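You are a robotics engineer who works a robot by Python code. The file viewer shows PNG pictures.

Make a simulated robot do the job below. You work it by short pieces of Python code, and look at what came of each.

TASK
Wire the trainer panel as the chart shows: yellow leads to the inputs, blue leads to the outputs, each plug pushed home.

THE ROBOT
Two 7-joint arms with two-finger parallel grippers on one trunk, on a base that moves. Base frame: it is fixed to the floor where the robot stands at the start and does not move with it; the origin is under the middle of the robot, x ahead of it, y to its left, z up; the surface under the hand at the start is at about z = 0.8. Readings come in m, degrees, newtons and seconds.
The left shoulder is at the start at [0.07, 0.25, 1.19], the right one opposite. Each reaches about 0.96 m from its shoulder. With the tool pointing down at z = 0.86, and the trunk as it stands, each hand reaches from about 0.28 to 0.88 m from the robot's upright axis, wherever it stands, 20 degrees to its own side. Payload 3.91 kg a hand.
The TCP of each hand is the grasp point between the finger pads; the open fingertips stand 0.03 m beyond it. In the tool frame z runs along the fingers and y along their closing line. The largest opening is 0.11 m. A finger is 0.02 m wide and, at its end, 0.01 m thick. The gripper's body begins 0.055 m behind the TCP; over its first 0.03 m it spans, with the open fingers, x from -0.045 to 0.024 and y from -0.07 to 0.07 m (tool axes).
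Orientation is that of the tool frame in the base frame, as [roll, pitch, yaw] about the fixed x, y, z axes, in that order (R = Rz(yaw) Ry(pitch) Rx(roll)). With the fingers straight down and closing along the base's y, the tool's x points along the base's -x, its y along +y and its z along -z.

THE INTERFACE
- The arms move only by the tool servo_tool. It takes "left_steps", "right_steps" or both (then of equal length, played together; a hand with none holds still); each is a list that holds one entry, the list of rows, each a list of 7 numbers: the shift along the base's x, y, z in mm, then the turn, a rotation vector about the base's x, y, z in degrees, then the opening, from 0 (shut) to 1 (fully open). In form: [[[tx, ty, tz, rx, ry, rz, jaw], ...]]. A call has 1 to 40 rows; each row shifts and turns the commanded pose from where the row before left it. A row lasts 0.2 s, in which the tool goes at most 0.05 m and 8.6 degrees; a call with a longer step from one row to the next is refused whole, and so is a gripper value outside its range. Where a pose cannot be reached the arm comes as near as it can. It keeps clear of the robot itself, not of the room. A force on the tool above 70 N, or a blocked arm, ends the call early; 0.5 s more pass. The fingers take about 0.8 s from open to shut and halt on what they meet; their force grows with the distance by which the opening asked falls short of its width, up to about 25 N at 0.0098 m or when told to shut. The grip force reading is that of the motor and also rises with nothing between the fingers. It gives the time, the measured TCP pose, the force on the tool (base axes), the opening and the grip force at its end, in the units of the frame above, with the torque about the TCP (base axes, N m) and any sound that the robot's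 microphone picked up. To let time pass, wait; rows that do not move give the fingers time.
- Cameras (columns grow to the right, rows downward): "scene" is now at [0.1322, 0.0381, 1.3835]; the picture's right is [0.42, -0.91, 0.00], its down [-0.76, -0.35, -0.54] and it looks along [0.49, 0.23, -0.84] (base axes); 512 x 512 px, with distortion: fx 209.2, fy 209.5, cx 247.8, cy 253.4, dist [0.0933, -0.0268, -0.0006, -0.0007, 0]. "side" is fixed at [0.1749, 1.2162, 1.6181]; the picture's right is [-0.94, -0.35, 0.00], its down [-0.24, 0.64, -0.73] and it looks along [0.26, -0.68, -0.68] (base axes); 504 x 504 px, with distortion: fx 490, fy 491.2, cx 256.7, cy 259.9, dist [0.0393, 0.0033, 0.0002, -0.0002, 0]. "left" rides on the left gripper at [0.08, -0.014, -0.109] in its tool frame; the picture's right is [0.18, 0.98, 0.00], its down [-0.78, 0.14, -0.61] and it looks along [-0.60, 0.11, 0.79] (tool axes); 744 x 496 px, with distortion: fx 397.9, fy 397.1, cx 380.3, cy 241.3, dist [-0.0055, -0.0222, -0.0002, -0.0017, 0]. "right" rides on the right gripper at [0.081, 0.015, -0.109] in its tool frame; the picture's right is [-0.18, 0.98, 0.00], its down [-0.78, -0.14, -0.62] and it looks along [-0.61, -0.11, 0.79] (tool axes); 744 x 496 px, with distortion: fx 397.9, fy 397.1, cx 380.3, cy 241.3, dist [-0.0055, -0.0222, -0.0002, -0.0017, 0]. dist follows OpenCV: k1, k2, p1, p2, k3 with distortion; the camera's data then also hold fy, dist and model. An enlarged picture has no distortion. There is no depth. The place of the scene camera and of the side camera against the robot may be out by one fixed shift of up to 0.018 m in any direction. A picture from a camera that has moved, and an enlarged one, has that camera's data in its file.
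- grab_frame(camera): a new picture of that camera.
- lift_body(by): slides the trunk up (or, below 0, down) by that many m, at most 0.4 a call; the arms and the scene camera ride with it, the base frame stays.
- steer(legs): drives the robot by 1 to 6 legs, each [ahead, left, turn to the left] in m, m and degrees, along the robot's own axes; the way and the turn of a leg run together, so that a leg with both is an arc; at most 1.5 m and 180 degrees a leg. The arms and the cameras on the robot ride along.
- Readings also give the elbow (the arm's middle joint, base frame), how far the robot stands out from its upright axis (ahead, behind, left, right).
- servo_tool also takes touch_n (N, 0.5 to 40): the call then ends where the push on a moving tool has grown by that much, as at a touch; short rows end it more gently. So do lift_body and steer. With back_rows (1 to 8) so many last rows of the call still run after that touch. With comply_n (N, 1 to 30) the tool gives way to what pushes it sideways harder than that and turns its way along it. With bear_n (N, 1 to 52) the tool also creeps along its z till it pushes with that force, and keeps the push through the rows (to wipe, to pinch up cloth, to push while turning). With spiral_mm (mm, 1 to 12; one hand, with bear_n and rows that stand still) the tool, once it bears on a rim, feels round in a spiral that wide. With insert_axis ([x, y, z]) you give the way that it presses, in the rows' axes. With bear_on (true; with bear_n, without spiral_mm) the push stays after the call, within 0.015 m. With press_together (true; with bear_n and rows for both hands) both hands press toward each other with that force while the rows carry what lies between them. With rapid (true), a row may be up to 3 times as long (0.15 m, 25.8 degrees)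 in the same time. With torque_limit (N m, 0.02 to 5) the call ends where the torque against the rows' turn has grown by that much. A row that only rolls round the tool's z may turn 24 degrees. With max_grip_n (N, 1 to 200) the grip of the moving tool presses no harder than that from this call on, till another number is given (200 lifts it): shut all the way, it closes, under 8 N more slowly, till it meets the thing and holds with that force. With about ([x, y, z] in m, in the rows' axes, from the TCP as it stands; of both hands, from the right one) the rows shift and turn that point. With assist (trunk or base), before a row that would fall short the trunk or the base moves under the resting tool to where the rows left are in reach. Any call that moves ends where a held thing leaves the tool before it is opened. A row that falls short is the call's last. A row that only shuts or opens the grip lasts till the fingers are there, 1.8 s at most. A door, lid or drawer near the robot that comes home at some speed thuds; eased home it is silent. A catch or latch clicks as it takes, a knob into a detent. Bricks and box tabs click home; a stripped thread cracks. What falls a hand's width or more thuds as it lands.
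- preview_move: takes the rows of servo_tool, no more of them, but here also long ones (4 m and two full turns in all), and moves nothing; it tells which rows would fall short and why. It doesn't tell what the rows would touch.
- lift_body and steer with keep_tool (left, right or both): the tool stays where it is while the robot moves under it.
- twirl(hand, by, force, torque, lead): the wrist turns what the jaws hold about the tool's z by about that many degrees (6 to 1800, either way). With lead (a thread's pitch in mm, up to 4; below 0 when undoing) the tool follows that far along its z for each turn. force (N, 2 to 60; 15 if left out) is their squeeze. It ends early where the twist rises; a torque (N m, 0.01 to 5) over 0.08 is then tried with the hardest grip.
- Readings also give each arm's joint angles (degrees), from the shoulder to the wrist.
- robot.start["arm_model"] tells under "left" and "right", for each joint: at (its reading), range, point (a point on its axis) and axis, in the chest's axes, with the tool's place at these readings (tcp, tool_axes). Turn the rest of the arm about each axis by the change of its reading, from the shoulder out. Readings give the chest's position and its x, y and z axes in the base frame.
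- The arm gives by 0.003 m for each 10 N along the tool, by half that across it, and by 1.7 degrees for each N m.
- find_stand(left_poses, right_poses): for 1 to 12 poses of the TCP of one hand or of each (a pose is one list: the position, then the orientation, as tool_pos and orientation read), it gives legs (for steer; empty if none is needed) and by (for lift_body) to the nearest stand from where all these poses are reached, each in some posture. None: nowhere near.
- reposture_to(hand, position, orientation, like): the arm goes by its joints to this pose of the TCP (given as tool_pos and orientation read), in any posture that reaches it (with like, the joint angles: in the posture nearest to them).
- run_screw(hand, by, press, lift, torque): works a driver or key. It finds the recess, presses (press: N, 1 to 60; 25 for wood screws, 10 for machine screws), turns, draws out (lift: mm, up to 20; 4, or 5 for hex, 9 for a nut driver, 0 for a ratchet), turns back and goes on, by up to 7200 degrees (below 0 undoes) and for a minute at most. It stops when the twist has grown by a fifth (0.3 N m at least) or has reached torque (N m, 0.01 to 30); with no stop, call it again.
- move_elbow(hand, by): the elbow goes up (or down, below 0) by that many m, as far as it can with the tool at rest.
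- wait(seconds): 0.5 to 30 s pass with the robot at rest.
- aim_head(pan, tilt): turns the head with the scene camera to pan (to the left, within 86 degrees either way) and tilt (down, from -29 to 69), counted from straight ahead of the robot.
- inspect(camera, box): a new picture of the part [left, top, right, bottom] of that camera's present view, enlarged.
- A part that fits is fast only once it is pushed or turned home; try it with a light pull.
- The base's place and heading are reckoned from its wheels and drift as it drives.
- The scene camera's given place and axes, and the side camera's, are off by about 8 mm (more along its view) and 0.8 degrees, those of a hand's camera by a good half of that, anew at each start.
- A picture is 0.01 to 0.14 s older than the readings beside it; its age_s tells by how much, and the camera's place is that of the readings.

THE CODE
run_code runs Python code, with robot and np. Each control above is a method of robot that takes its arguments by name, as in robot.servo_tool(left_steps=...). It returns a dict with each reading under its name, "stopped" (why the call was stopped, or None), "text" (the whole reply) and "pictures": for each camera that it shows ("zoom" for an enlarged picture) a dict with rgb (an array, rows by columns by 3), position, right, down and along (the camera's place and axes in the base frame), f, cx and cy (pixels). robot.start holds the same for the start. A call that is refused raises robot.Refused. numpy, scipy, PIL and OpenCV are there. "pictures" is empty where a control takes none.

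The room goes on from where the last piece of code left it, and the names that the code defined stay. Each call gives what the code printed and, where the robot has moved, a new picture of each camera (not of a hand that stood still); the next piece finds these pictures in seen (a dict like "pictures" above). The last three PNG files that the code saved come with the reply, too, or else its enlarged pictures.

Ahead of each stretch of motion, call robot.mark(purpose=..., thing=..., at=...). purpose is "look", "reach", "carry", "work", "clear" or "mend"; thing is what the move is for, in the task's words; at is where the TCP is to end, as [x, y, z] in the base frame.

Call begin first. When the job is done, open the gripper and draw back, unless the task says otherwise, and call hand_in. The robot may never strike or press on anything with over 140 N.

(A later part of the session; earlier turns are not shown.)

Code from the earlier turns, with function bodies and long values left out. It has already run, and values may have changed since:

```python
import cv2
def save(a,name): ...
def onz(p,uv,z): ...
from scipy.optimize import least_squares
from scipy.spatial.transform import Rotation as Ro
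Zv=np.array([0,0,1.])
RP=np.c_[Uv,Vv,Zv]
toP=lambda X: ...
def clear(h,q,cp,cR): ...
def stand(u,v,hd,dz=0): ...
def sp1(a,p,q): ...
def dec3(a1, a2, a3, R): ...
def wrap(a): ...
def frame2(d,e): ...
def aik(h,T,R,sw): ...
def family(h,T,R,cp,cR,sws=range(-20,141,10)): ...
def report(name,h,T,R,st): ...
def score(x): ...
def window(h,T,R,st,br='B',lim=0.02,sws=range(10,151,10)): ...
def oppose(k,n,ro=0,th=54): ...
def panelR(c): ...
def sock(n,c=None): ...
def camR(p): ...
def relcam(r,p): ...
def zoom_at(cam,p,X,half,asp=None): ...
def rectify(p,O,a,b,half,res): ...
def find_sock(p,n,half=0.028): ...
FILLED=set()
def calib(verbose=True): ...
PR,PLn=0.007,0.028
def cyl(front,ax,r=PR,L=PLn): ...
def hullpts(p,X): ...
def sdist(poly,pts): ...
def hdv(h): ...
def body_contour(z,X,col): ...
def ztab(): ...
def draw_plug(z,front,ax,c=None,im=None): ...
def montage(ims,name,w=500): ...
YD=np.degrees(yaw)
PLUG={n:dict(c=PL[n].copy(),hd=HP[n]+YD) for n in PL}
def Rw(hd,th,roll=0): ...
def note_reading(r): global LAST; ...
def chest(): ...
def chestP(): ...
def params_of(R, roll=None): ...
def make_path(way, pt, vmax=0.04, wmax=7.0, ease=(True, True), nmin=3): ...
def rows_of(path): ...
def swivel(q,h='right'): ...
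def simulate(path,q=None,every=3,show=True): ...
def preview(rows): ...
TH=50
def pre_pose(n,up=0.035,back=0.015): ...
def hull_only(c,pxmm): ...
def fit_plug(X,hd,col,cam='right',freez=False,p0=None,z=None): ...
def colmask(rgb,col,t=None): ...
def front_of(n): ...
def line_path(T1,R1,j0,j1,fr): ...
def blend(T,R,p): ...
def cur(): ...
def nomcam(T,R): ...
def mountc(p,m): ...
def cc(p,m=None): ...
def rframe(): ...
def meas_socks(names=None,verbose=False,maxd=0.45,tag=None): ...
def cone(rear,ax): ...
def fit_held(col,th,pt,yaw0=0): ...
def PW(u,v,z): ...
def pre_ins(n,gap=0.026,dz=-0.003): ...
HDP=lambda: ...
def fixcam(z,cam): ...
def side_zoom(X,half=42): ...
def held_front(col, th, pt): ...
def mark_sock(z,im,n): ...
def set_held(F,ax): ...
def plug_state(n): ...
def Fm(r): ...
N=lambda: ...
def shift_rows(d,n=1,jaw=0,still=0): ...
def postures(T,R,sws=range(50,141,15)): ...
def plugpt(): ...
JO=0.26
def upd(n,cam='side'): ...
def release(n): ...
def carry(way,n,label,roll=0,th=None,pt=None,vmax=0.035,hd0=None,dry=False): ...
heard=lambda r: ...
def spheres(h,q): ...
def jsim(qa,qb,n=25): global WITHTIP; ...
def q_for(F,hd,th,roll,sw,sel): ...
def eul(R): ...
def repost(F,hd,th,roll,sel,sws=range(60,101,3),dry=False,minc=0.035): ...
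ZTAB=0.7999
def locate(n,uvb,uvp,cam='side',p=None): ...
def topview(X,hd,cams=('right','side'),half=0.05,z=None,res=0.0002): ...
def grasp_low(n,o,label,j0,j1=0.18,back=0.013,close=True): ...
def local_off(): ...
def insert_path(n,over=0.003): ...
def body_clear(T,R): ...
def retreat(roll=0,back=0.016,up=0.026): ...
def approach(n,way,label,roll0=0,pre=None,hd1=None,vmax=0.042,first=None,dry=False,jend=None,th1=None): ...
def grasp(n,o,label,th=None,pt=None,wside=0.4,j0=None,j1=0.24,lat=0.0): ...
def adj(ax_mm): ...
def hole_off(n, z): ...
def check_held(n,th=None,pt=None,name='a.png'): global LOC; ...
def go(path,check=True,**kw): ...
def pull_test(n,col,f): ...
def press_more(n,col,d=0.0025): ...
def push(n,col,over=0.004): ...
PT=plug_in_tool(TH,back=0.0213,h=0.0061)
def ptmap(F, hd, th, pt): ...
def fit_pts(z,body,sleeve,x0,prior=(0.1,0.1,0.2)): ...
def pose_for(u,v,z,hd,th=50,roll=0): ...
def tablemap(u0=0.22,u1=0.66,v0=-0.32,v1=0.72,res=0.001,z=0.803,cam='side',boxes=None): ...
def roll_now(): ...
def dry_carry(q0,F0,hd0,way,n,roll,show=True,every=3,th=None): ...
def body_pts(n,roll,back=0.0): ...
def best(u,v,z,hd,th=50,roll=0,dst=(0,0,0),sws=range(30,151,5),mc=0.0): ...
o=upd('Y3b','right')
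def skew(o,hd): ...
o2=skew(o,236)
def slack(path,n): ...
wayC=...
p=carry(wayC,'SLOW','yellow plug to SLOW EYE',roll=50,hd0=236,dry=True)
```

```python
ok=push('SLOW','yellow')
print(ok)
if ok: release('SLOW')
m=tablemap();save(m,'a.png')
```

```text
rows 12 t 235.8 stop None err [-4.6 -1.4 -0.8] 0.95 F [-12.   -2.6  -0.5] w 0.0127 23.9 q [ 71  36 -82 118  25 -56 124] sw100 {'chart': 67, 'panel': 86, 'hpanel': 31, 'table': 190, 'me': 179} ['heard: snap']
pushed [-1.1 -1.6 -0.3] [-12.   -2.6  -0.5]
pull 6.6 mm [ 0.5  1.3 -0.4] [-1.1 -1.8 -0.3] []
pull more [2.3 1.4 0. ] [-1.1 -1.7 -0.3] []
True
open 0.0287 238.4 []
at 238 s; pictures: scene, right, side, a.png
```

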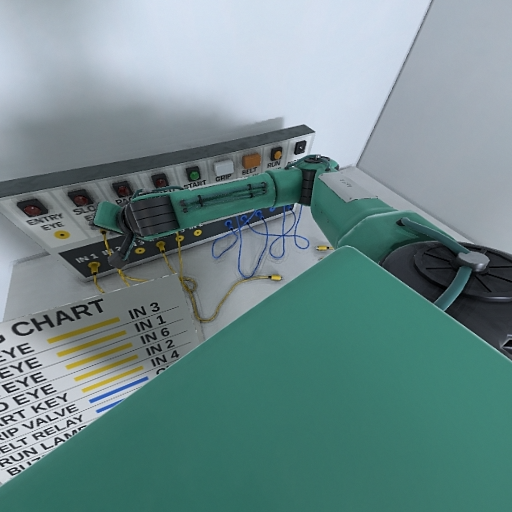

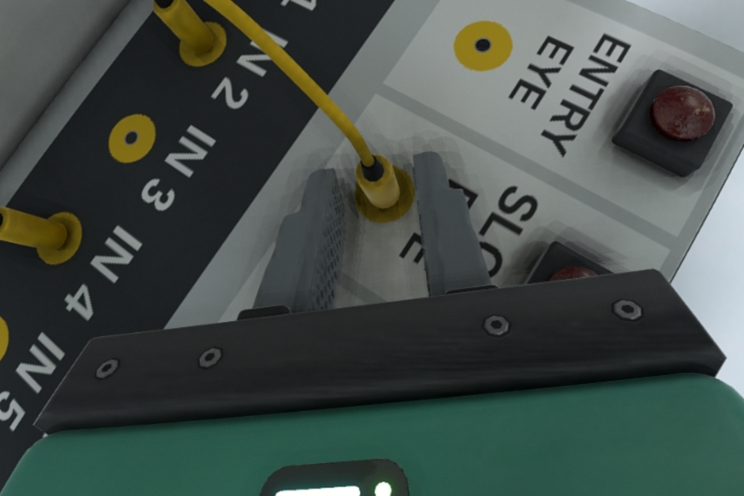

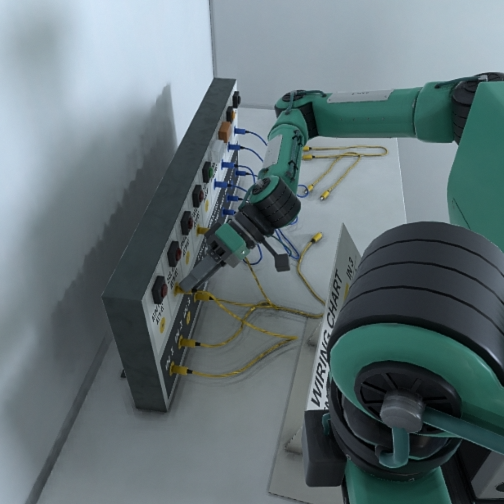

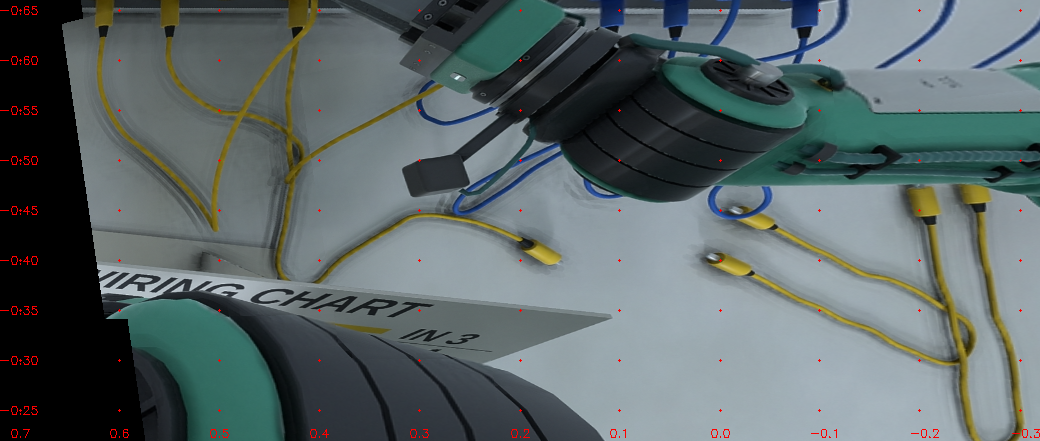

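```python
o=upd('Y4b','side');PLUG['Y4b']=dict(c=o['c'],hd=o['hd'])
o=upd('Y4a','side')
zs=fixcam(robot.inspect(camera='side',box=[280,165,340,225])['pictures']['zoom'],'side')
zc=robot.inspect(camera='scene',box=[275,215,345,285])['pictures']['zoom']
save(np.hstack([zs['rgb'][:500],zc['rgb'][:500]]),'a.png')
wayA=[(0.585,0.49,1.03,22,32),(0.56,0.35,1.04,42,8),(0.515,0.15,1.0,55),(0.455,-0.01,0.915,59)]
kw=dict(roll0=50,first=(retreat(50,0.012,0.028),4,TH,49,JO))
p=approach('Y4a',wayA,'x',dry=True,**kw);qs,w=simulate(p,show=False)
wayC=[(0.445,-0.015,0.875,59),(0.47,0.12,0.955,58),(0.54,0.33,1.0,48,12),(0.585,0.47,0.965,24,32)]
qs2,pc=dry_carry(qs[-1],front_of('Y4a'),59,wayC,'IN3',42,every=2)
```

```text
Y4b side [ 0.3961 -0.0023  0.8069] 66.0 med 0.18 moved [-0.7  3.3  0. ] 5.0
Y4a side [ 0.4424 -0.0251  0.8069] 65.4 med 0.31 moved [-1.6  1.8  0. ] 6.4
0 [0.612 0.554 1.   ] [ 70  36 -82 118  24 -57 124] sw101 e0.000 {'chart': 68, 'panel': 84, 'hpanel': 31, 'table': 186, 'me': 178}
3 [0.582 0.504 1.034] [ 79  46 -85 126  40 -51 109] sw95 e0.000 {'chart': 47, 'panel': 104, 'hpanel': 50, 'table': 228, 'me': 201}
6 [0.557 0.45  1.053] [ 90  54 -91 130  60 -50  82] sw89 e0.000 {'chart': 61, 'panel': 128, 'hpanel': 62, 'table': 263, 'me': 216}
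9 [0.545 0.365 1.062] [ 97  66 -95 133  73 -53  50] sw88 e0.000 {'chart': 139, 'panel': 148, 'hpanel': 68, 'table': 276, 'me': 229}
12 [0.522 0.244 1.054] [ 99  88 -96 135  88 -52  11] sw90 e0.000 {'chart': 214, 'panel': 162, 'hpanel': 84, 'table': 266, 'me': 256}
15 [0.497 0.126 1.024] [ 97 105 -98 130 104 -53 -26] sw90 e0.000 {'chart': 318, 'panel': 167, 'hpanel': 102, 'table': 236, 'me': 252}
18 [0.461 0.015 0.983] [  97  116 -103  119  116  -59  -55] sw88 e0.000 {'chart': 358, 'panel': 192, 'hpanel': 136, 'table': 195, 'me': 238}
21 [ 0.43  -0.051  0.896] [  99  119 -117  109  120  -56  -75] sw81 e0.000 {'chart': 359, 'panel': 241, 'hpanel': 195, 'table': 107, 'me': 233}
23 [ 0.427 -0.055  0.863] [ 100  118 -122  107  120  -53  -79] sw78 e0.000 {'chart': 358, 'panel': 247, 'hpanel': 199, 'table': 75, 'me': 234}
{'chart': 41, 'panel': 84, 'hpanel': 31, 'table': 75, 'me': 178, 'err': 0} 24
0 [ 0.434 -0.043  0.83 ] [ 102  116 -129  105  121  -48  -80] sw75 e0.000 {'chart': 355, 'panel': 241, 'hpanel': 189, 'table': 42, 'me': 239}
2 [ 0.431 -0.044  0.866] [  99  118 -122  108  120  -52  -77] sw78 e0.000 {'chart': 357, 'panel': 238, 'hpanel': 193, 'table': 78, 'me': 235}
4 [ 0.43  -0.025  0.927] [  97  120 -111  115  118  -57  -68] sw83 e0.000 {'chart': 360, 'panel': 230, 'hpanel': 180, 'table': 139, 'me': 232}
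6 [0.441 0.034 0.958] [  95  118 -107  123  114  -54  -55] sw85 e0.000 {'chart': 359, 'panel': 205, 'hpanel': 156, 'table': 170, 'me': 236}
8 [0.454 0.097 0.98 ] [  94  113 -104  130  107  -50  -41] sw86 e0.000 {'chart': 344, 'panel': 192, 'hpanel': 143, 'table': 191, 'me': 243}
10 [0.471 0.159 0.999] [  93  105 -101  135  100  -48  -22] sw87 e0.000 {'chart': 283, 'panel': 178, 'hpanel': 126, 'table': 210, 'me': 252}
12 [0.493 0.221 1.014] [ 94  94 -99 136  93 -47  -3] sw88 e0.000 {'chart': 227, 'panel': 159, 'hpanel': 104, 'table': 226, 'me': 257}
14 [0.516 0.284 1.022] [ 94  82 -98 135  87 -46  17] sw87 e0.000 {'chart': 179, 'panel': 138, 'hpanel': 82, 'table': 236, 'me': 253}
16 [0.535 0.349 1.018] [ 93  71 -99 132  78 -43  39] sw86 e0.000 {'chart': 140, 'panel': 118, 'hpanel': 66, 'table': 233, 'me': 237}
18 [0.55  0.407 1.002] [ 88  62 -98 130  63 -40  66] sw86 e0.000 {'chart': 106, 'panel': 103, 'hpanel': 60, 'table': 214, 'me': 224}
20 [0.563 0.456 0.977] [ 80  53 -94 128  44 -44  93] sw89 e0.000 {'chart': 65, 'panel': 99, 'hpanel': 60, 'table': 182, 'me': 214}
22 [0.578 0.496 0.927] [ 68  45 -90 123  24 -51 112] sw95 e0.000 {'chart': 70, 'panel': 105, 'hpanel': 68, 'table': 126, 'me': 196}
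24 [0.587 0.516 0.883] [ 60  39 -88 118  12 -55 122] sw100 e0.000 {'chart': 73, 'panel': 116, 'hpanel': 78, 'table': 79, 'me': 180}
25 [0.589 0.519 0.876] [ 59  38 -88 117  11 -56 123] sw100 e0.000 {'chart': 75, 'panel': 118, 'hpanel': 78, 'table': 71, 'me': 178}
{'chart': 65, 'panel': 99, 'hpanel': 59, 'table': 42, 'me': 178, 'err': 0} 26
at 238 s; pictures: a.png
```

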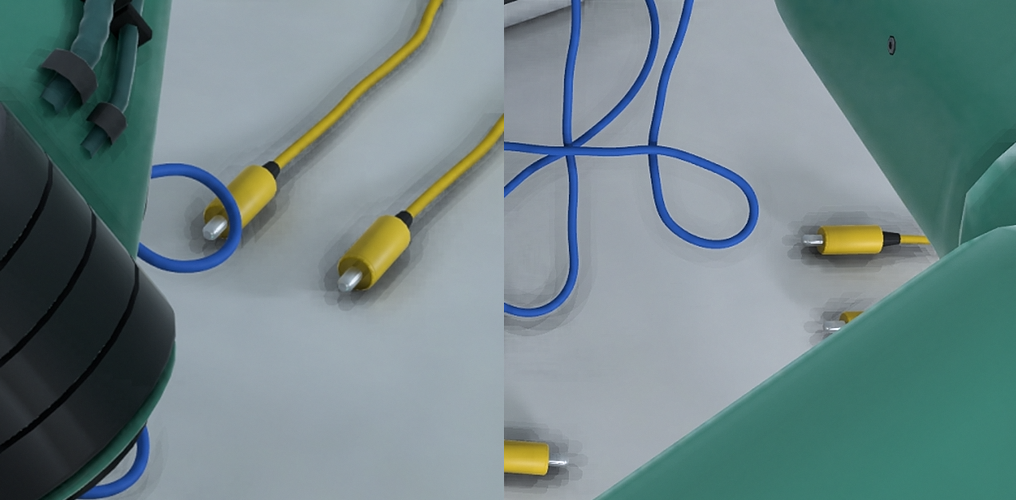

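```python
PLUG['Y4a']=dict(c=o['c'],hd=o['hd'])
wayA=[(0.595,0.49,1.02,24,34),(0.565,0.35,1.035,46,10),(0.515,0.15,1.0,58),(0.455,-0.01,0.915,63)]
p=approach('Y4a',wayA,'x',dry=True,**kw);qs,w=simulate(p,show=False)
assert w['chart']>45
r=approach('Y4a',wayA,'yellow plug for IN 3',**kw)
o=upd('Y4a','right')
save(topview(o['c'],o['hd'],cams=('right',)),'a.png')
```

```text
0 [0.612 0.554 1.   ] [ 70  36 -82 118  24 -57 124] sw101 e0.000 {'chart': 68, 'panel': 84, 'hpanel': 31, 'table': 186, 'me': 178}
3 [0.586 0.504 1.029] [ 78  46 -85 125  40 -49 108] sw95 e0.000 {'chart': 51, 'panel': 96, 'hpanel': 44, 'table': 222, 'me': 201}
6 [0.568 0.448 1.043] [ 90  55 -93 127  63 -44  77] sw88 e0.000 {'chart': 74, 'panel': 106, 'hpanel': 47, 'table': 251, 'me': 217}
9 [0.553 0.366 1.056] [ 98  67 -97 130  79 -48  43] sw87 e0.000 {'chart': 148, 'panel': 128, 'hpanel': 52, 'table': 271, 'me': 235}
12 [0.528 0.246 1.051] [ 99  87 -97 133  93 -51   5] sw90 e0.000 {'chart': 219, 'panel': 148, 'hpanel': 73, 'table': 263, 'me': 256}
15 [0.499 0.127 1.025] [ 98 104 -99 128 106 -54 -30] sw91 e0.000 {'chart': 320, 'panel': 160, 'hpanel': 97, 'table': 236, 'me': 252}
18 [0.463 0.015 0.984] [  98  115 -104  118  117  -61  -58] sw89 e0.000 {'chart': 357, 'panel': 187, 'hpanel': 131, 'table': 196, 'me': 240}
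21 [ 0.432 -0.052  0.896] [  99  118 -117  107  121  -60  -80] sw81 e0.000 {'chart': 357, 'panel': 233, 'hpanel': 188, 'table': 108, 'me': 236}
23 [ 0.429 -0.055  0.863] [ 100  116 -123  104  122  -58  -85] sw78 e0.000 {'chart': 356, 'panel': 238, 'hpanel': 191, 'table': 75, 'me': 238}
{'chart': 49, 'panel': 84, 'hpanel': 31, 'table': 75, 'me': 178, 'err': 0} 24
{'chart': 49, 'panel': 84, 'hpanel': 31, 'table': 75, 'me': 178, 'err': 0} 24
rows 23 t 243.9 stop None err [-1.5  0.8  1. ] 0.3 F [ 0.3 -0.6  0.8] w 0.0287 0.2 q [ 100  117 -122  105  122  -58  -84] sw78 {'chart': 361, 'panel': 243, 'hpanel': 196, 'table': 77, 'me': 237} []
Y4a right [ 0.4429 -0.0257  0.8069] 65.6 med 0.13 moved [ 0.5 -0.6  0. ] 0.1
at 244 s; pictures: scene, right, side, a.png
```

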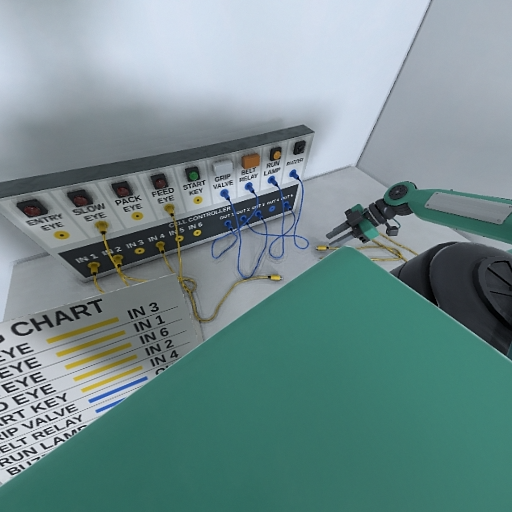

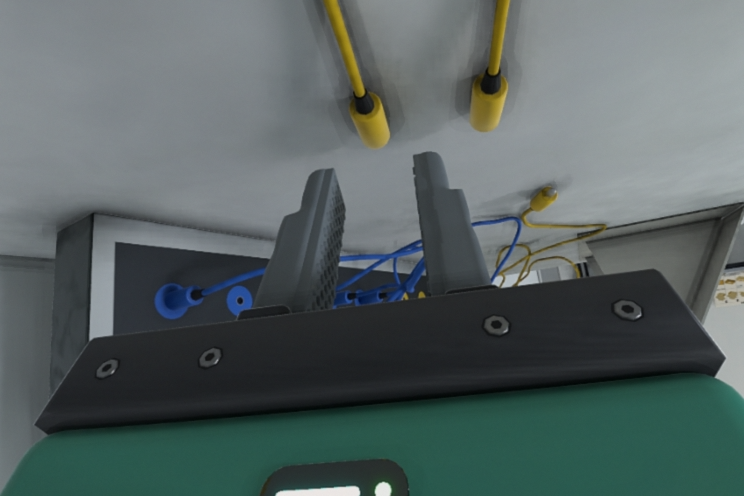

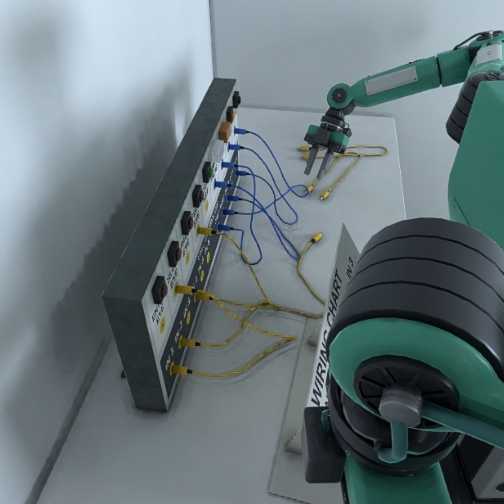

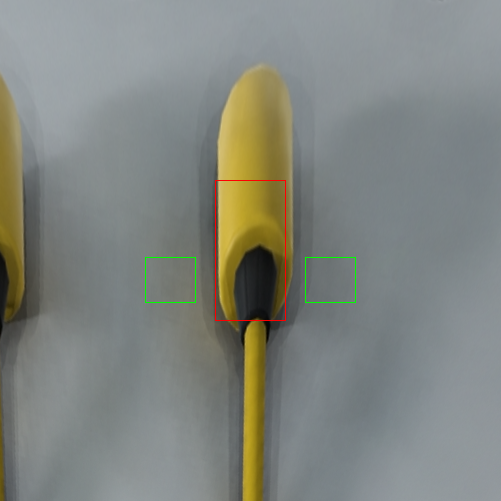

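```python
r=grasp('Y4a',o,'yellow plug for IN 3')
wayC=[(0.438,-0.02,0.875,66),(0.45,0.12,0.955,66),(0.535,0.33,1.0,50,12),(0.588,0.47,0.965,24,32)]
p=carry(wayC,'IN3','yellow plug to IN 3',roll=40,dry=True)
for roll in (30,35,40,45):
    B=body_pts('IN3',roll);out=[]
    for v,zz in ((0.575,0.985),(0.473,0.86),(0.41,0.985)):
        seg=np.array([[u,v,zz] for u in np.linspace(0.595,0.647,14)]);out.append(round(np.linalg.norm(B[:,None]-seg[None],axis=2).min()*1000))
    print(roll,'dist to SLOW, IN4, FEED plug axes',out)
```

```text
rows 7 t 245.6 stop None err [-0.3 -0.3  0.7] 0.52 F [ 0.2 -1.1 -0.1] w 0.0125 25.0 q [ 104  114 -130  103  123  -53  -87] sw75 {'chart': 357, 'panel': 236, 'hpanel': 185, 'table': 41, 'me': 241} []
in tool [ 0.1076 -0.146   0.1881]
front up 0.65 score 41
0 [ 0.435 -0.043  0.83 ] [ 104  114 -130  103  123  -52  -87] sw75 e0.000 {'chart': 357, 'panel': 233, 'hpanel': 182, 'table': 41, 'me': 242}
3 [ 0.424 -0.05   0.9  ] [ 100  119 -117  108  121  -62  -80] sw82 e0.000 {'chart': 361, 'panel': 238, 'hpanel': 194, 'table': 110, 'me': 234}
6 [0.427 0.03  0.958] [  98  118 -108  122  116  -60  -64] sw86 e0.000 {'chart': 362, 'panel': 207, 'hpanel': 162, 'table': 168, 'me': 235}
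9 [0.446 0.126 0.989] [  96  110 -105  132  109  -53  -43] sw88 e0.000 {'chart': 321, 'panel': 186, 'hpanel': 142, 'table': 200, 'me': 247}
12 [0.483 0.219 1.013] [  96   95 -102  135   98  -48  -12] sw88 e0.000 {'chart': 232, 'panel': 159, 'hpanel': 108, 'table': 225, 'me': 257}
15 [0.522 0.314 1.022] [  96   77 -101  133   85  -43   24] sw86 e0.000 {'chart': 159, 'panel': 129, 'hpanel': 75, 'table': 236, 'me': 248}
18 [0.55  0.404 1.003] [  91   62 -101  129   64  -39   65] sw84 e0.000 {'chart': 111, 'panel': 101, 'hpanel': 59, 'table': 215, 'me': 228}
21 [0.573 0.476 0.956] [ 76  48 -94 125  34 -47 104] sw90 e0.000 {'chart': 69, 'panel': 100, 'hpanel': 57, 'table': 159, 'me': 205}
24 [0.588 0.516 0.883] [ 63  38 -91 117  14 -56 122] sw98 e0.000 {'chart': 71, 'panel': 110, 'hpanel': 78, 'table': 81, 'me': 179}
25 [0.589 0.519 0.876] [ 62  37 -90 116  12 -57 123] sw98 e0.000 {'chart': 73, 'panel': 110, 'hpanel': 78, 'table': 74, 'me': 177}
{'chart': 67, 'panel': 96, 'hpanel': 57, 'table': 41, 'me': 177, 'err': 0} 26
30 dist to SLOW, IN4, FEED plug axes [29, 38, 52]
35 dist to SLOW, IN4, FEED plug axes [37, 35, 55]
40 dist to SLOW, IN4, FEED plug axes [43, 32, 57]
45 dist to SLOW, IN4, FEED plug axes [51, 28, 57]
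at 246 s; pictures: scene, right, side, 741_zoom.png
```

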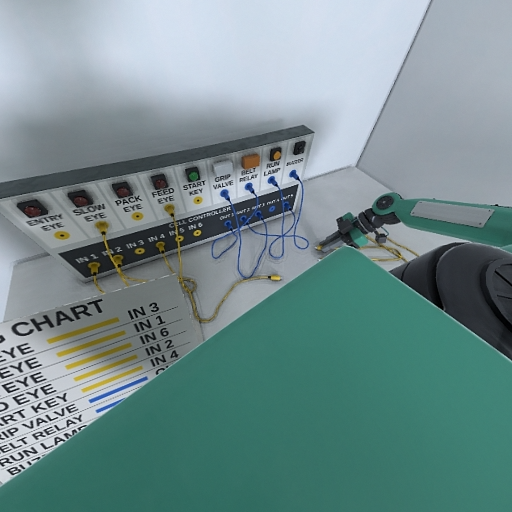

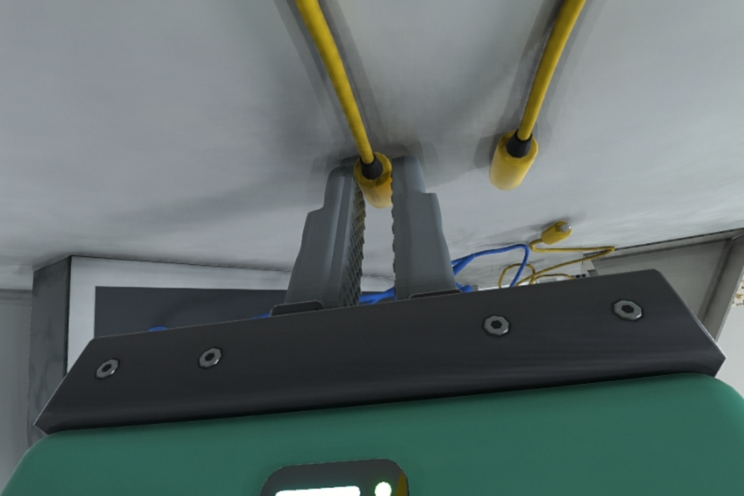

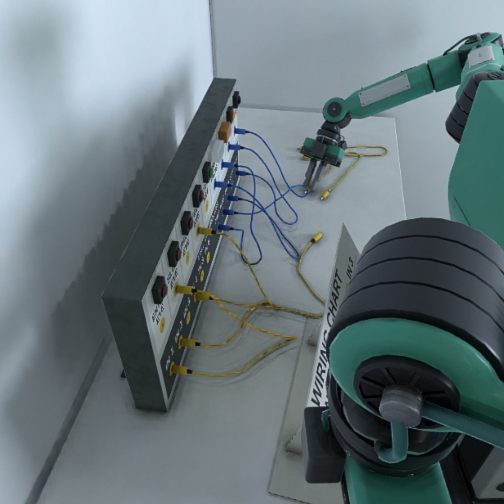

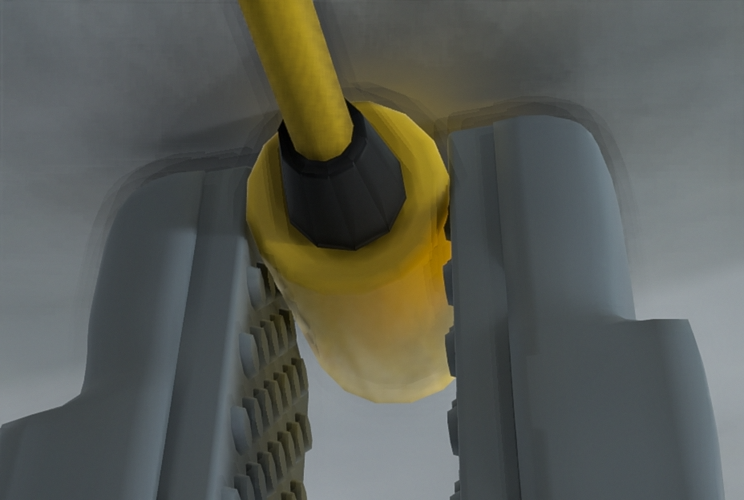

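```python
def plug_clear(path,skip=()):
    g=np.array([[x,y,z] for x in np.linspace(-0.045,0.024,5) for y in np.linspace(-0.07,0.07,9) for z in (-0.085,-0.055)]+[[x,y,z] for x in(-0.01,0.01) for y in(-0.025,0.025) for z in np.linspace(-0.05,0.03,6)])
    out={}
    for n in FILLED:
        if n in skip: continue
        seg=np.array([sock(n)-N()*d for d in np.linspace(0,0.04,6)])
        out[n]=round(1000*min(np.linalg.norm((T+g@R.T)[:,None]-seg[None],axis=2).min() for T,R,j in path))-7
    return {k:v for k,v in out.items() if v<80}
pcz=plug_clear(p);print(pcz)
assert min(pcz.values())>15
r=carry(wayC,'IN3','yellow plug to IN 3',roll=40)
check_held('IN3')
```

```text
{'FEED': 12, 'SLOW': 45, 'GRIP': 65, 'IN4': 19, 'IN2': 30}
Traceback (most recent call last):
  File "code111", line 10, in <module>
    assert min(pcz.values())>15
           ^^^^^^^^^^^^^^^^^^^^
AssertionError
at 246 s; pictures: none, as the robot has not moved
```

```python
import io,contextlib
def quiet(f,*a,**k):
    with contextlib.redirect_stdout(io.StringIO()): return f(*a,**k)
for w3,w4 in [((0.53,0.33,1.0,48,12),(0.575,0.47,0.975,20,32)),((0.53,0.33,1.0,45,12),(0.575,0.48,0.975,16,34)),((0.53,0.33,1.0,45,15),(0.572,0.48,0.96,16,36)),((0.53,0.33,1.0,45,15),(0.58,0.49,0.975,14,36))]:
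    wayC=[(0.438,-0.02,0.875,66),(0.45,0.12,0.955,66),w3,w4]
    p=quiet(carry,wayC,'IN3','x',roll=40,dry=True);print(w4,simulate(p,show=False)[1],plug_clear(p))
```

```text
(0.575, 0.47, 0.975, 20, 32) {'chart': 43, 'panel': 105, 'hpanel': 70, 'table': 41, 'me': 178, 'err': 0} {'FEED': 24, 'SLOW': 45, 'GRIP': 75, 'IN4': 19, 'IN2': 30}
(0.575, 0.48, 0.975, 16, 34) {'chart': 35, 'panel': 104, 'hpanel': 74, 'table': 41, 'me': 178, 'err': 0} {'FEED': 27, 'SLOW': 45, 'GRIP': 75, 'IN4': 19, 'IN2': 30}
(0.572, 0.48, 0.96, 16, 36) {'chart': 40, 'panel': 106, 'hpanel': 78, 'table': 41, 'me': 178, 'err': 0} {'FEED': 33, 'SLOW': 45, 'GRIP': 74, 'IN4': 19, 'IN2': 30}
(0.58, 0.49, 0.975, 14, 36) {'chart': 32, 'panel': 102, 'hpanel': 73, 'table': 41, 'me': 178, 'err': 0} {'FEED': 26, 'SLOW': 45, 'GRIP': 75, 'IN4': 19, 'IN2': 30}
at 246 s; pictures: none, as the robot has not moved
```

```python
wayC=[(0.438,-0.02,0.875,66),(0.45,0.12,0.955,66),(0.53,0.33,1.0,48,12),(0.575,0.472,0.958,21,34)]
p=quiet(carry,wayC,'IN3','x',roll=40,dry=True);w=simulate(p,show=False)[1];pcz=plug_clear(p);print(w,pcz)
assert min(pcz.values())>15 and w['chart']>45
r=carry(wayC,'IN3','yellow plug to IN 3',roll=40)
check_held('IN3')
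```

```text
{'chart': 57, 'panel': 110, 'hpanel': 72, 'table': 41, 'me': 177, 'err': 0} {'FEED': 25, 'SLOW': 45, 'GRIP': 73, 'IN4': 19, 'IN2': 30}
{'chart': 57, 'panel': 110, 'hpanel': 72, 'table': 41, 'me': 177, 'err': 0} 26
rows 25 t 251.6 stop None err [ 0.4  0.8 -0.9] 0.23 F [-0.1 -0.3 -0.7] w 0.0125 24.7 q [ 60  38 -89 117  11 -58 122] sw100 {'chart': 72, 'panel': 115, 'hpanel': 80, 'table': 74, 'me': 178} []
sockets []
front up 0.50 (at grasp 0.65) score 67
plug (array([-25.6713,   2.0309,  -2.3091]), array([1.    , 0.0001, 0.0041]))
hole [ 0.  -0.8 -0.3] 0.84 0.48
at 252 s; pictures: scene, right, side, a.png
```

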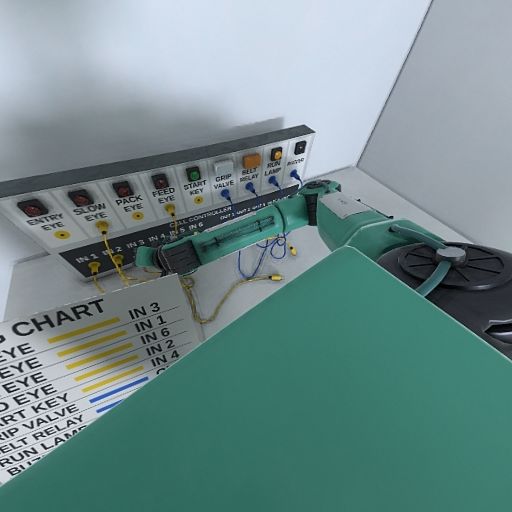

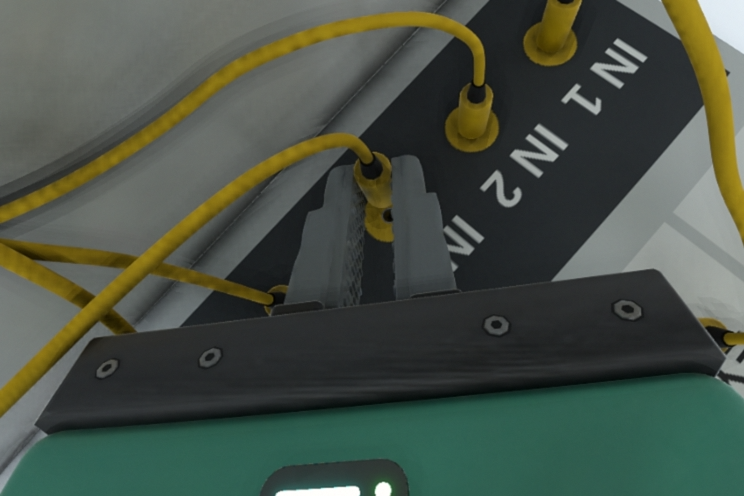

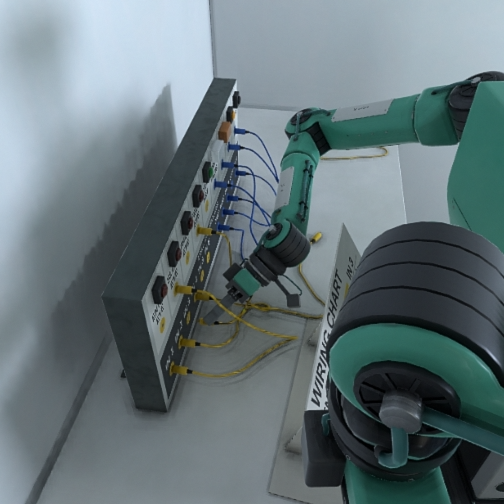

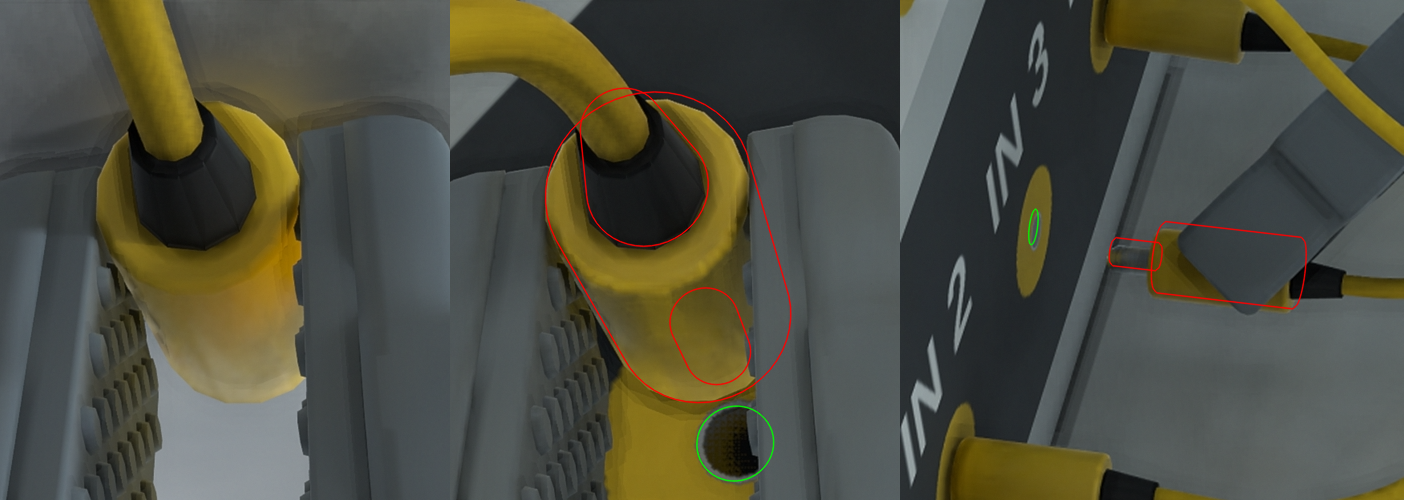

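```python
ok=push('IN3','yellow')
print(ok)
if ok: release('IN3')
z=robot.inspect(camera='scene',box=[190,215,330,335])['pictures']['zoom'];save(z['rgb'],'a.png')
m=tablemap();save(m,'b.png')
```

```text
rows 12 t 254.4 stop None err [-3.8  0.7  0.5] 0.87 F [-9.5 -0.1  0. ] w 0.0125 24.8 q [ 63  38 -89 114  16 -54 120] sw98 {'chart': 92, 'panel': 93, 'hpanel': 54, 'table': 78, 'me': 179} ['heard: snap']
pushed [ 0.1  0.9 -0.2] [-9.5 -0.1 -0. ]
pull 5.8 mm [ 1.5  1.6 -0.7] [ 0.1  0.6 -0.3] []
pull more [ 4.2  1.2 -0.2] [ 0.1  0.9 -0.3] []
True
open 0.0286 257.4 []
at 257 s; pictures: scene, right, side, a.png, b.png
```

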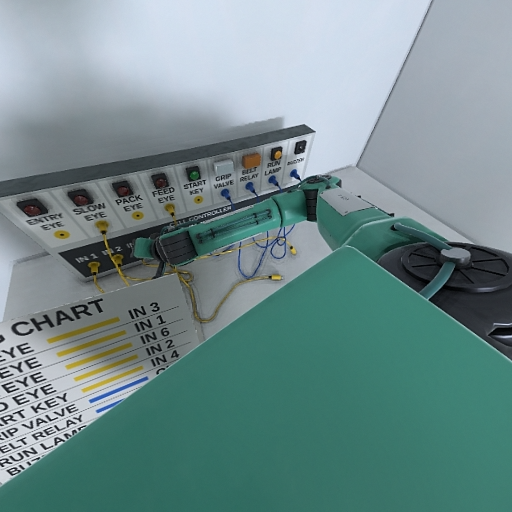

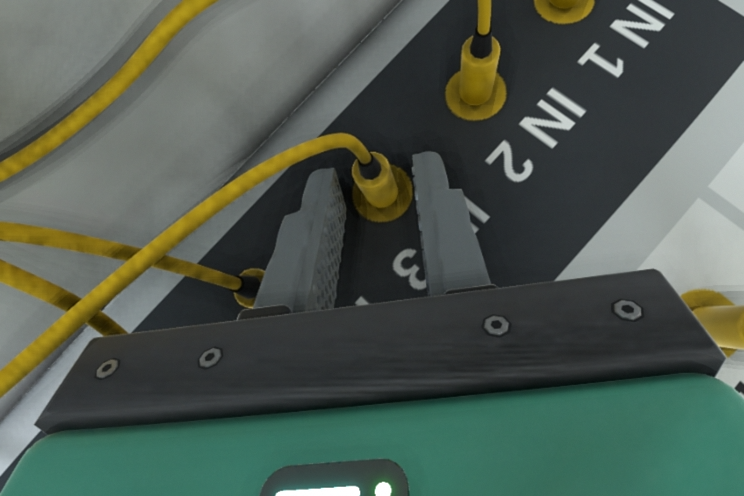

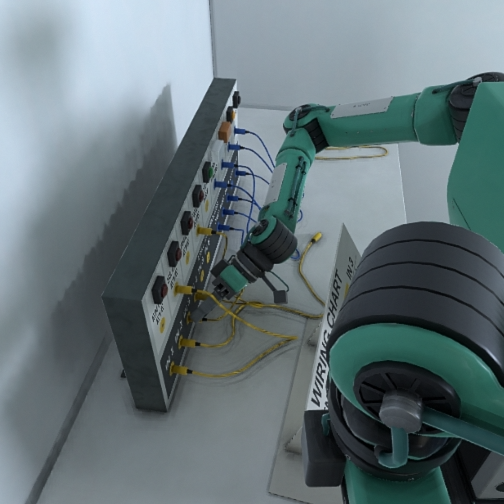

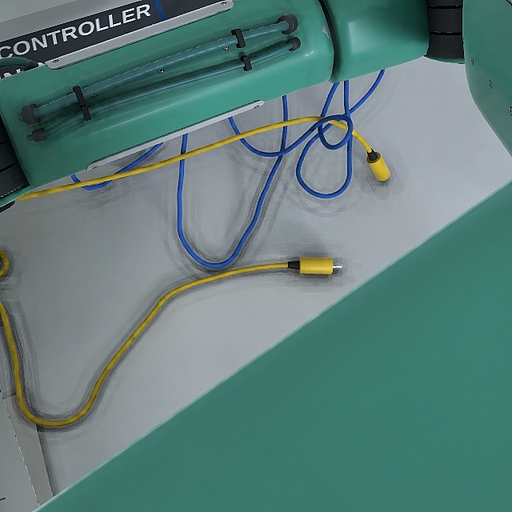

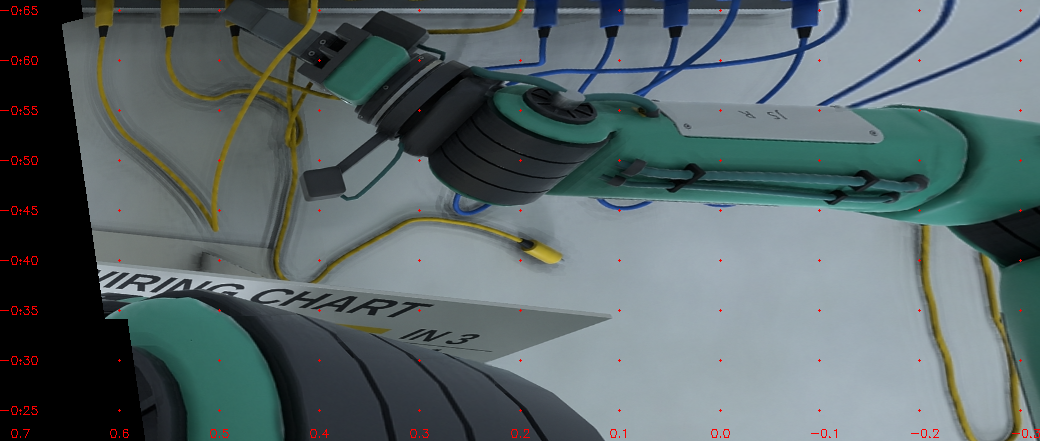

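```python
z=robot.inspect(camera='scene',box=[262,228,308,274])['pictures']['zoom'];save(z['rgb'],'a.png')
X=onz(z,[(350,370),(340,310)],ZTAB+0.004);print([toP(x).round(3) for x in X])
```

```text
[array([0.459, 0.112, 0.804]), array([0.48 , 0.102, 0.804])]
at 257 s; pictures: a.png
```

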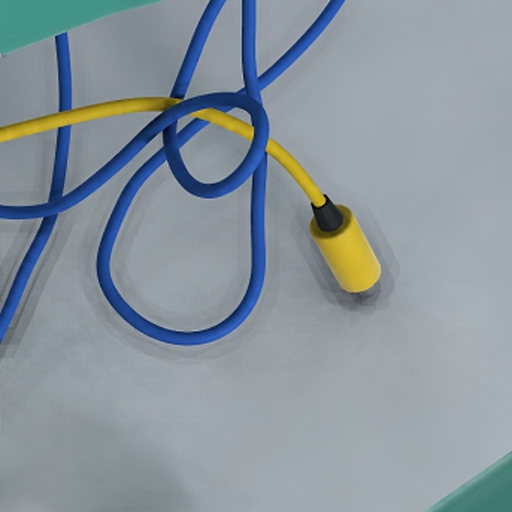

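```python
o2b=upd('Y2b','side');PLUG['Y2b']=dict(c=o2b['c'],hd=o2b['hd'])
zr=fixcam(robot.inspect(camera='scene',box=[252,255,298,301])['pictures']['zoom'],'scene')
oo=fit_plug(o2b['c'],o2b['hd'],'y','scene',z=zr)
print(toP(oo['c']),oo['hd']-YD,oo['med'])
SOFF=o2b['c']-oo['c'];print(SOFF)
def scene_zoom(box):
    q=fixcam(robot.inspect(camera='scene',box=box)['pictures']['zoom'],'scene');q['position']=q['position']+SOFF;return q
zs=scene_zoom([262,228,308,274])
save(oo['im'],'a.png')
```

```text
Y2b side [0.4089 0.1846 0.8069] -116.5 med 0.16 moved [ 0.  -0.8  0. ] 4.3
[0.4204 0.1728 0.8069] -117.43277697773439 0.11085277329765278
[-0.0137  0.0092  0.    ]
at 257 s; pictures: a.png
```

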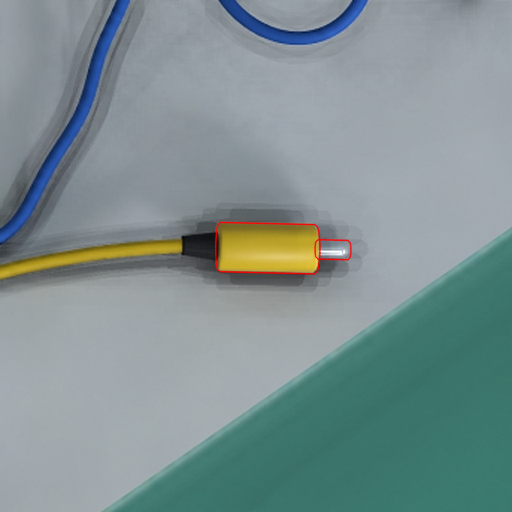

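```python
def axv(hd,pit): return hdv(hd+YD)*np.cos(np.radians(pit))-Zv*np.sin(np.radians(pit))
def lowest(F,a):
    s=np.sqrt(max(0,1-a[2]**2));return min((F+a*0.0090)[2]-0.0026*s,F[2]-PR*s)
def fit_tilt(views,c0,hd0,pit0,wz=0.3,ws=None):
    cons=[]
    for zz in views:
        c,pm=body_contour(zz,c0,'y');c=hull_only(c,pm);cons.append((c[::max(1,len(c)//120)],pm))
    def un(x):
        a=axv(x[3],x[4]);return c0+x[:3]/1000+a*PLn/2,a
    def rs(x):
        F,a=un(x);return np.r_[np.concatenate([(sdist(hullpts(zz,cyl(F,a)),c)+0.5)/pm*(1 if ws is None else ws[i]) for i,(zz,(c,pm)) in enumerate(zip(views,cons))]),[wz*(lowest(F,a)-ZTAB)*1000]*6]
    s=least_squares(rs,np.array([0.01,0.01,0.01,hd0,pit0]),x_scale=[1,1,1,3,3],loss='soft_l1',f_scale=0.2);F,a=un(s.x)
    print('front',toP(F).round(4),'hd %.1f pitch %.1f med %.2f low %.1f'%(s.x[3],s.x[4],np.median(np.abs(s.fun)),(lowest(F,a)-ZTAB)*1000))
    ims=[]
    for zz in views:
        im=draw_plug(zz,F,a);cv2.polylines(im,[(hullpts(zz,cone(F-a*PLn,a))*16).astype(np.int32)],True,(255,0,0),1,cv2.LINE_AA,4);ims.append(im[:496])
    return dict(F=F,a=a,hd=s.x[3],pit=s.x[4],im=np.hstack(ims))
c0=onz(zs,[(346,250)],0.82)[0];print(toP(c0))
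t=fit_tilt([zs],c0,200,60);save(t['im'],'a.png')
```

```text
[0.4697 0.0816 0.82  ]
front [0.4663 0.0762 0.8083] hd 230.2 pitch 59.9 med 0.30 low -0.7
at 257 s; pictures: a.png
```

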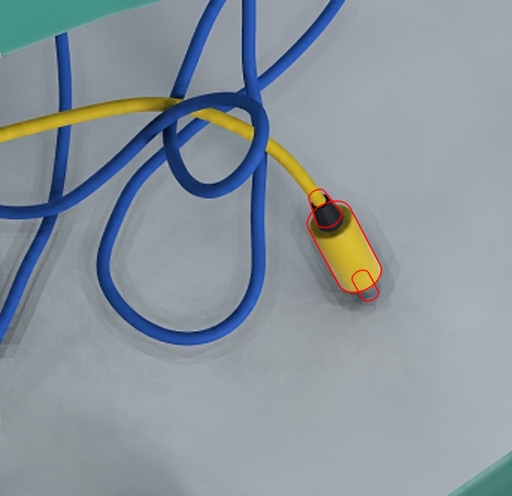

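```python
def tool_for(F,hd,pit,back=0.0):
    R=Rw(hd,TH+pit);return F-R[:,2]*back,R
Fpre,Rpre=tool_for(t['F'],t['hd'],t['pit'],0.045);print(toP(Fpre))
PLUG['Y4b']=dict(c=t['F'],hd=t['hd']+YD)
wayA=[(0.578,0.472,0.962,21,33),(0.535,0.34,1.005,55,10),(0.49,0.215,0.985,120,0,72),(0.458,0.10,0.92,198,0,100)]
kw=dict(roll0=40,first=(retreat(40,0.014,0.026),2,TH,39,JO),pre=Fpre,hd1=t['hd'],th1=TH+t['pit'])
p=approach('Y4b',wayA,'x',dry=True,**kw);qs,w=simulate(p,show=False);print(plug_clear(p,skip=('IN3',)))
```

```text
[0.4565 0.0645 0.8506]
0 [0.615 0.519 0.878] [ 63  38 -89 113  15 -55 121] sw98 e0.000 {'chart': 95, 'panel': 93, 'hpanel': 52, 'table': 76, 'me': 178}
3 [0.575 0.477 0.941] [ 71  47 -90 125  28 -52 110] sw93 e0.000 {'chart': 73, 'panel': 108, 'hpanel': 64, 'table': 143, 'me': 202}
6 [0.543 0.419 0.998] [ 87  60 -98 131  56 -42  78] sw86 e0.000 {'chart': 85, 'panel': 112, 'hpanel': 71, 'table': 207, 'me': 213}
9 [0.527 0.348 1.023] [  98   71 -102  134   79  -43   38] sw85 e0.000 {'chart': 135, 'panel': 127, 'hpanel': 73, 'table': 237, 'me': 233}
12 [0.516 0.288 1.028] [ 100   81 -102  131  101  -48   -5] sw87 e0.000 {'chart': 187, 'panel': 121, 'hpanel': 68, 'table': 243, 'me': 252}
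15 [0.51  0.249 1.027] [ 100   82 -101  125  112  -62  -34] sw88 e0.000 {'chart': 229, 'panel': 105, 'hpanel': 57, 'table': 255, 'me': 253}
18 [0.506 0.22  1.024] [ 101   80 -101  122  113  -74  -53] sw88 e0.000 {'chart': 258, 'panel': 99, 'hpanel': 53, 'table': 266, 'me': 251}
21 [0.501 0.195 1.019] [ 102   79 -101  121  109  -83  -70] sw88 e0.000 {'chart': 266, 'panel': 98, 'hpanel': 54, 'table': 266, 'me': 250}
24 [0.493 0.171 1.011] [ 102   80 -101  123  103  -89  -87] sw88 e0.000 {'chart': 273, 'panel': 103, 'hpanel': 38, 'table': 260, 'me': 251}
27 [0.483 0.148 0.998] [ 102   83 -102  127   94  -90 -106] sw88 e0.000 {'chart': 268, 'panel': 117, 'hpanel': 38, 'table': 249, 'me': 254}
30 [0.472 0.124 0.981] [ 101   90 -103  132   85  -86 -127] sw88 e0.000 {'chart': 274, 'panel': 137, 'hpanel': 51, 'table': 232, 'me': 256}
33 [0.461 0.1   0.959] [  99   98 -105  134   79  -77 -152] sw88 e0.000 {'chart': 296, 'panel': 157, 'hpanel': 74, 'table': 208, 'me': 256}
36 [0.455 0.075 0.92 ] [  89  104 -105  131   80  -62 -172] sw82 e0.045 {'chart': 335, 'panel': 165, 'hpanel': 92, 'table': 165, 'me': 253}
39 [0.454 0.062 0.891] [  63  104  -88  127   87  -47 -172] sw71 e0.141 {'chart': 350, 'panel': 165, 'hpanel': 90, 'table': 132, 'me': 252}
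{'chart': 55, 'panel': 93, 'hpanel': 37, 'table': 76, 'me': 178, 'err': 140} 40
{'FEED': 17, 'BELT': 74, 'SLOW': 37, 'GRIP': 67, 'IN4': 15, 'IN2': 31}
at 257 s; pictures: none, as the robot has not moved
```

```python
def par(R,x0):
    s=least_squares(lambda x:Ro.from_matrix(R@Rw(*x).T).as_rotvec(),x0);return s.x
def grip_R(t,phi): return Ro.from_rotvec(t['a']*np.radians(phi)).as_matrix()@Rw(t['hd'],TH+t['pit'])
for phi in (20,35,50,65,80,100):
    R=grip_R(t,phi);x=par(R,[t['hd']-phi,110,0]);T=t['F']-R@PT
    tips=np.array([T+R@[a,b,0.03] for a in(-0.01,0.01) for b in(-0.024,0.024)])
    body=np.array([T+R@[a,b,-0.055] for a in(-0.045,0.024) for b in(-0.07,0.07)])
    f=toP(t['F'])
    print(phi,x.round(0),'z',(RP.T@R[:,2]).round(2),'cam',toP(T+R@[0.088,0.015,-0.118]).round(3),'tip z',tips[:,2].min().round(3),'body',toP(body[body[:,2].argmin()]).round(3),best(*f,x[0],x[1],x[2],sws=[80,90]))
```

```text
20 [213. 111.  10.] z [ 0.39  0.06 -0.92] cam [0.486 0.109 0.99 ] tip z 0.813 body [0.366 0.109 0.87 ]  + sw80..90 mid ([-53, 69, 30, 133, 50, -61, -170], 194) | - sw80..90 mid ([-53, 69, 30, 133, -130, 61, 10], 194) |
35 [199. 115.  17.] z [ 0.48 -0.11 -0.87] cam [0.476 0.12  0.989] tip z 0.809 body [0.371 0.136 0.856]  + sw80..90 mid ([-47, 70, 19, 137, 31, -68, -147], 214) | - sw80..90 mid ([-47, 70, 19, 137, -149, 68, 33], 214) |
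50 [184. 120.  23.] z [ 0.52 -0.3  -0.8 ] cam [0.47  0.134 0.985] tip z 0.806 body [0.383 0.16  0.841]  + sw80..90 mid ([-31, 72, -2, 139, 17, -81, -127], 217) | - sw80..90 mid ([-31, 72, -2, 139, -163, 81, 53], 217) |
65 [168. 126.  27.] z [ 0.51 -0.48 -0.72] cam [0.467 0.148 0.98 ] tip z 0.804 body [0.402 0.179 0.826]  + sw80..90 mid ([-3, 73, -35, 138, 9, -96, -109], 192) |
80 [152. 134.  30.] z [ 0.45 -0.64 -0.62] cam [0.468 0.162 0.973] tip z 0.802 body [0.426 0.191 0.811]  + sw80..90 mid ([25, 70, -65, 135, 8, -111, -93], 182) |
100 [129. 146.  30.] z [ 0.3  -0.82 -0.49] cam [0.475 0.179 0.963] tip z 0.801 body [0.462 0.198 0.795] none
at 257 s; pictures: none, as the robot has not moved
```

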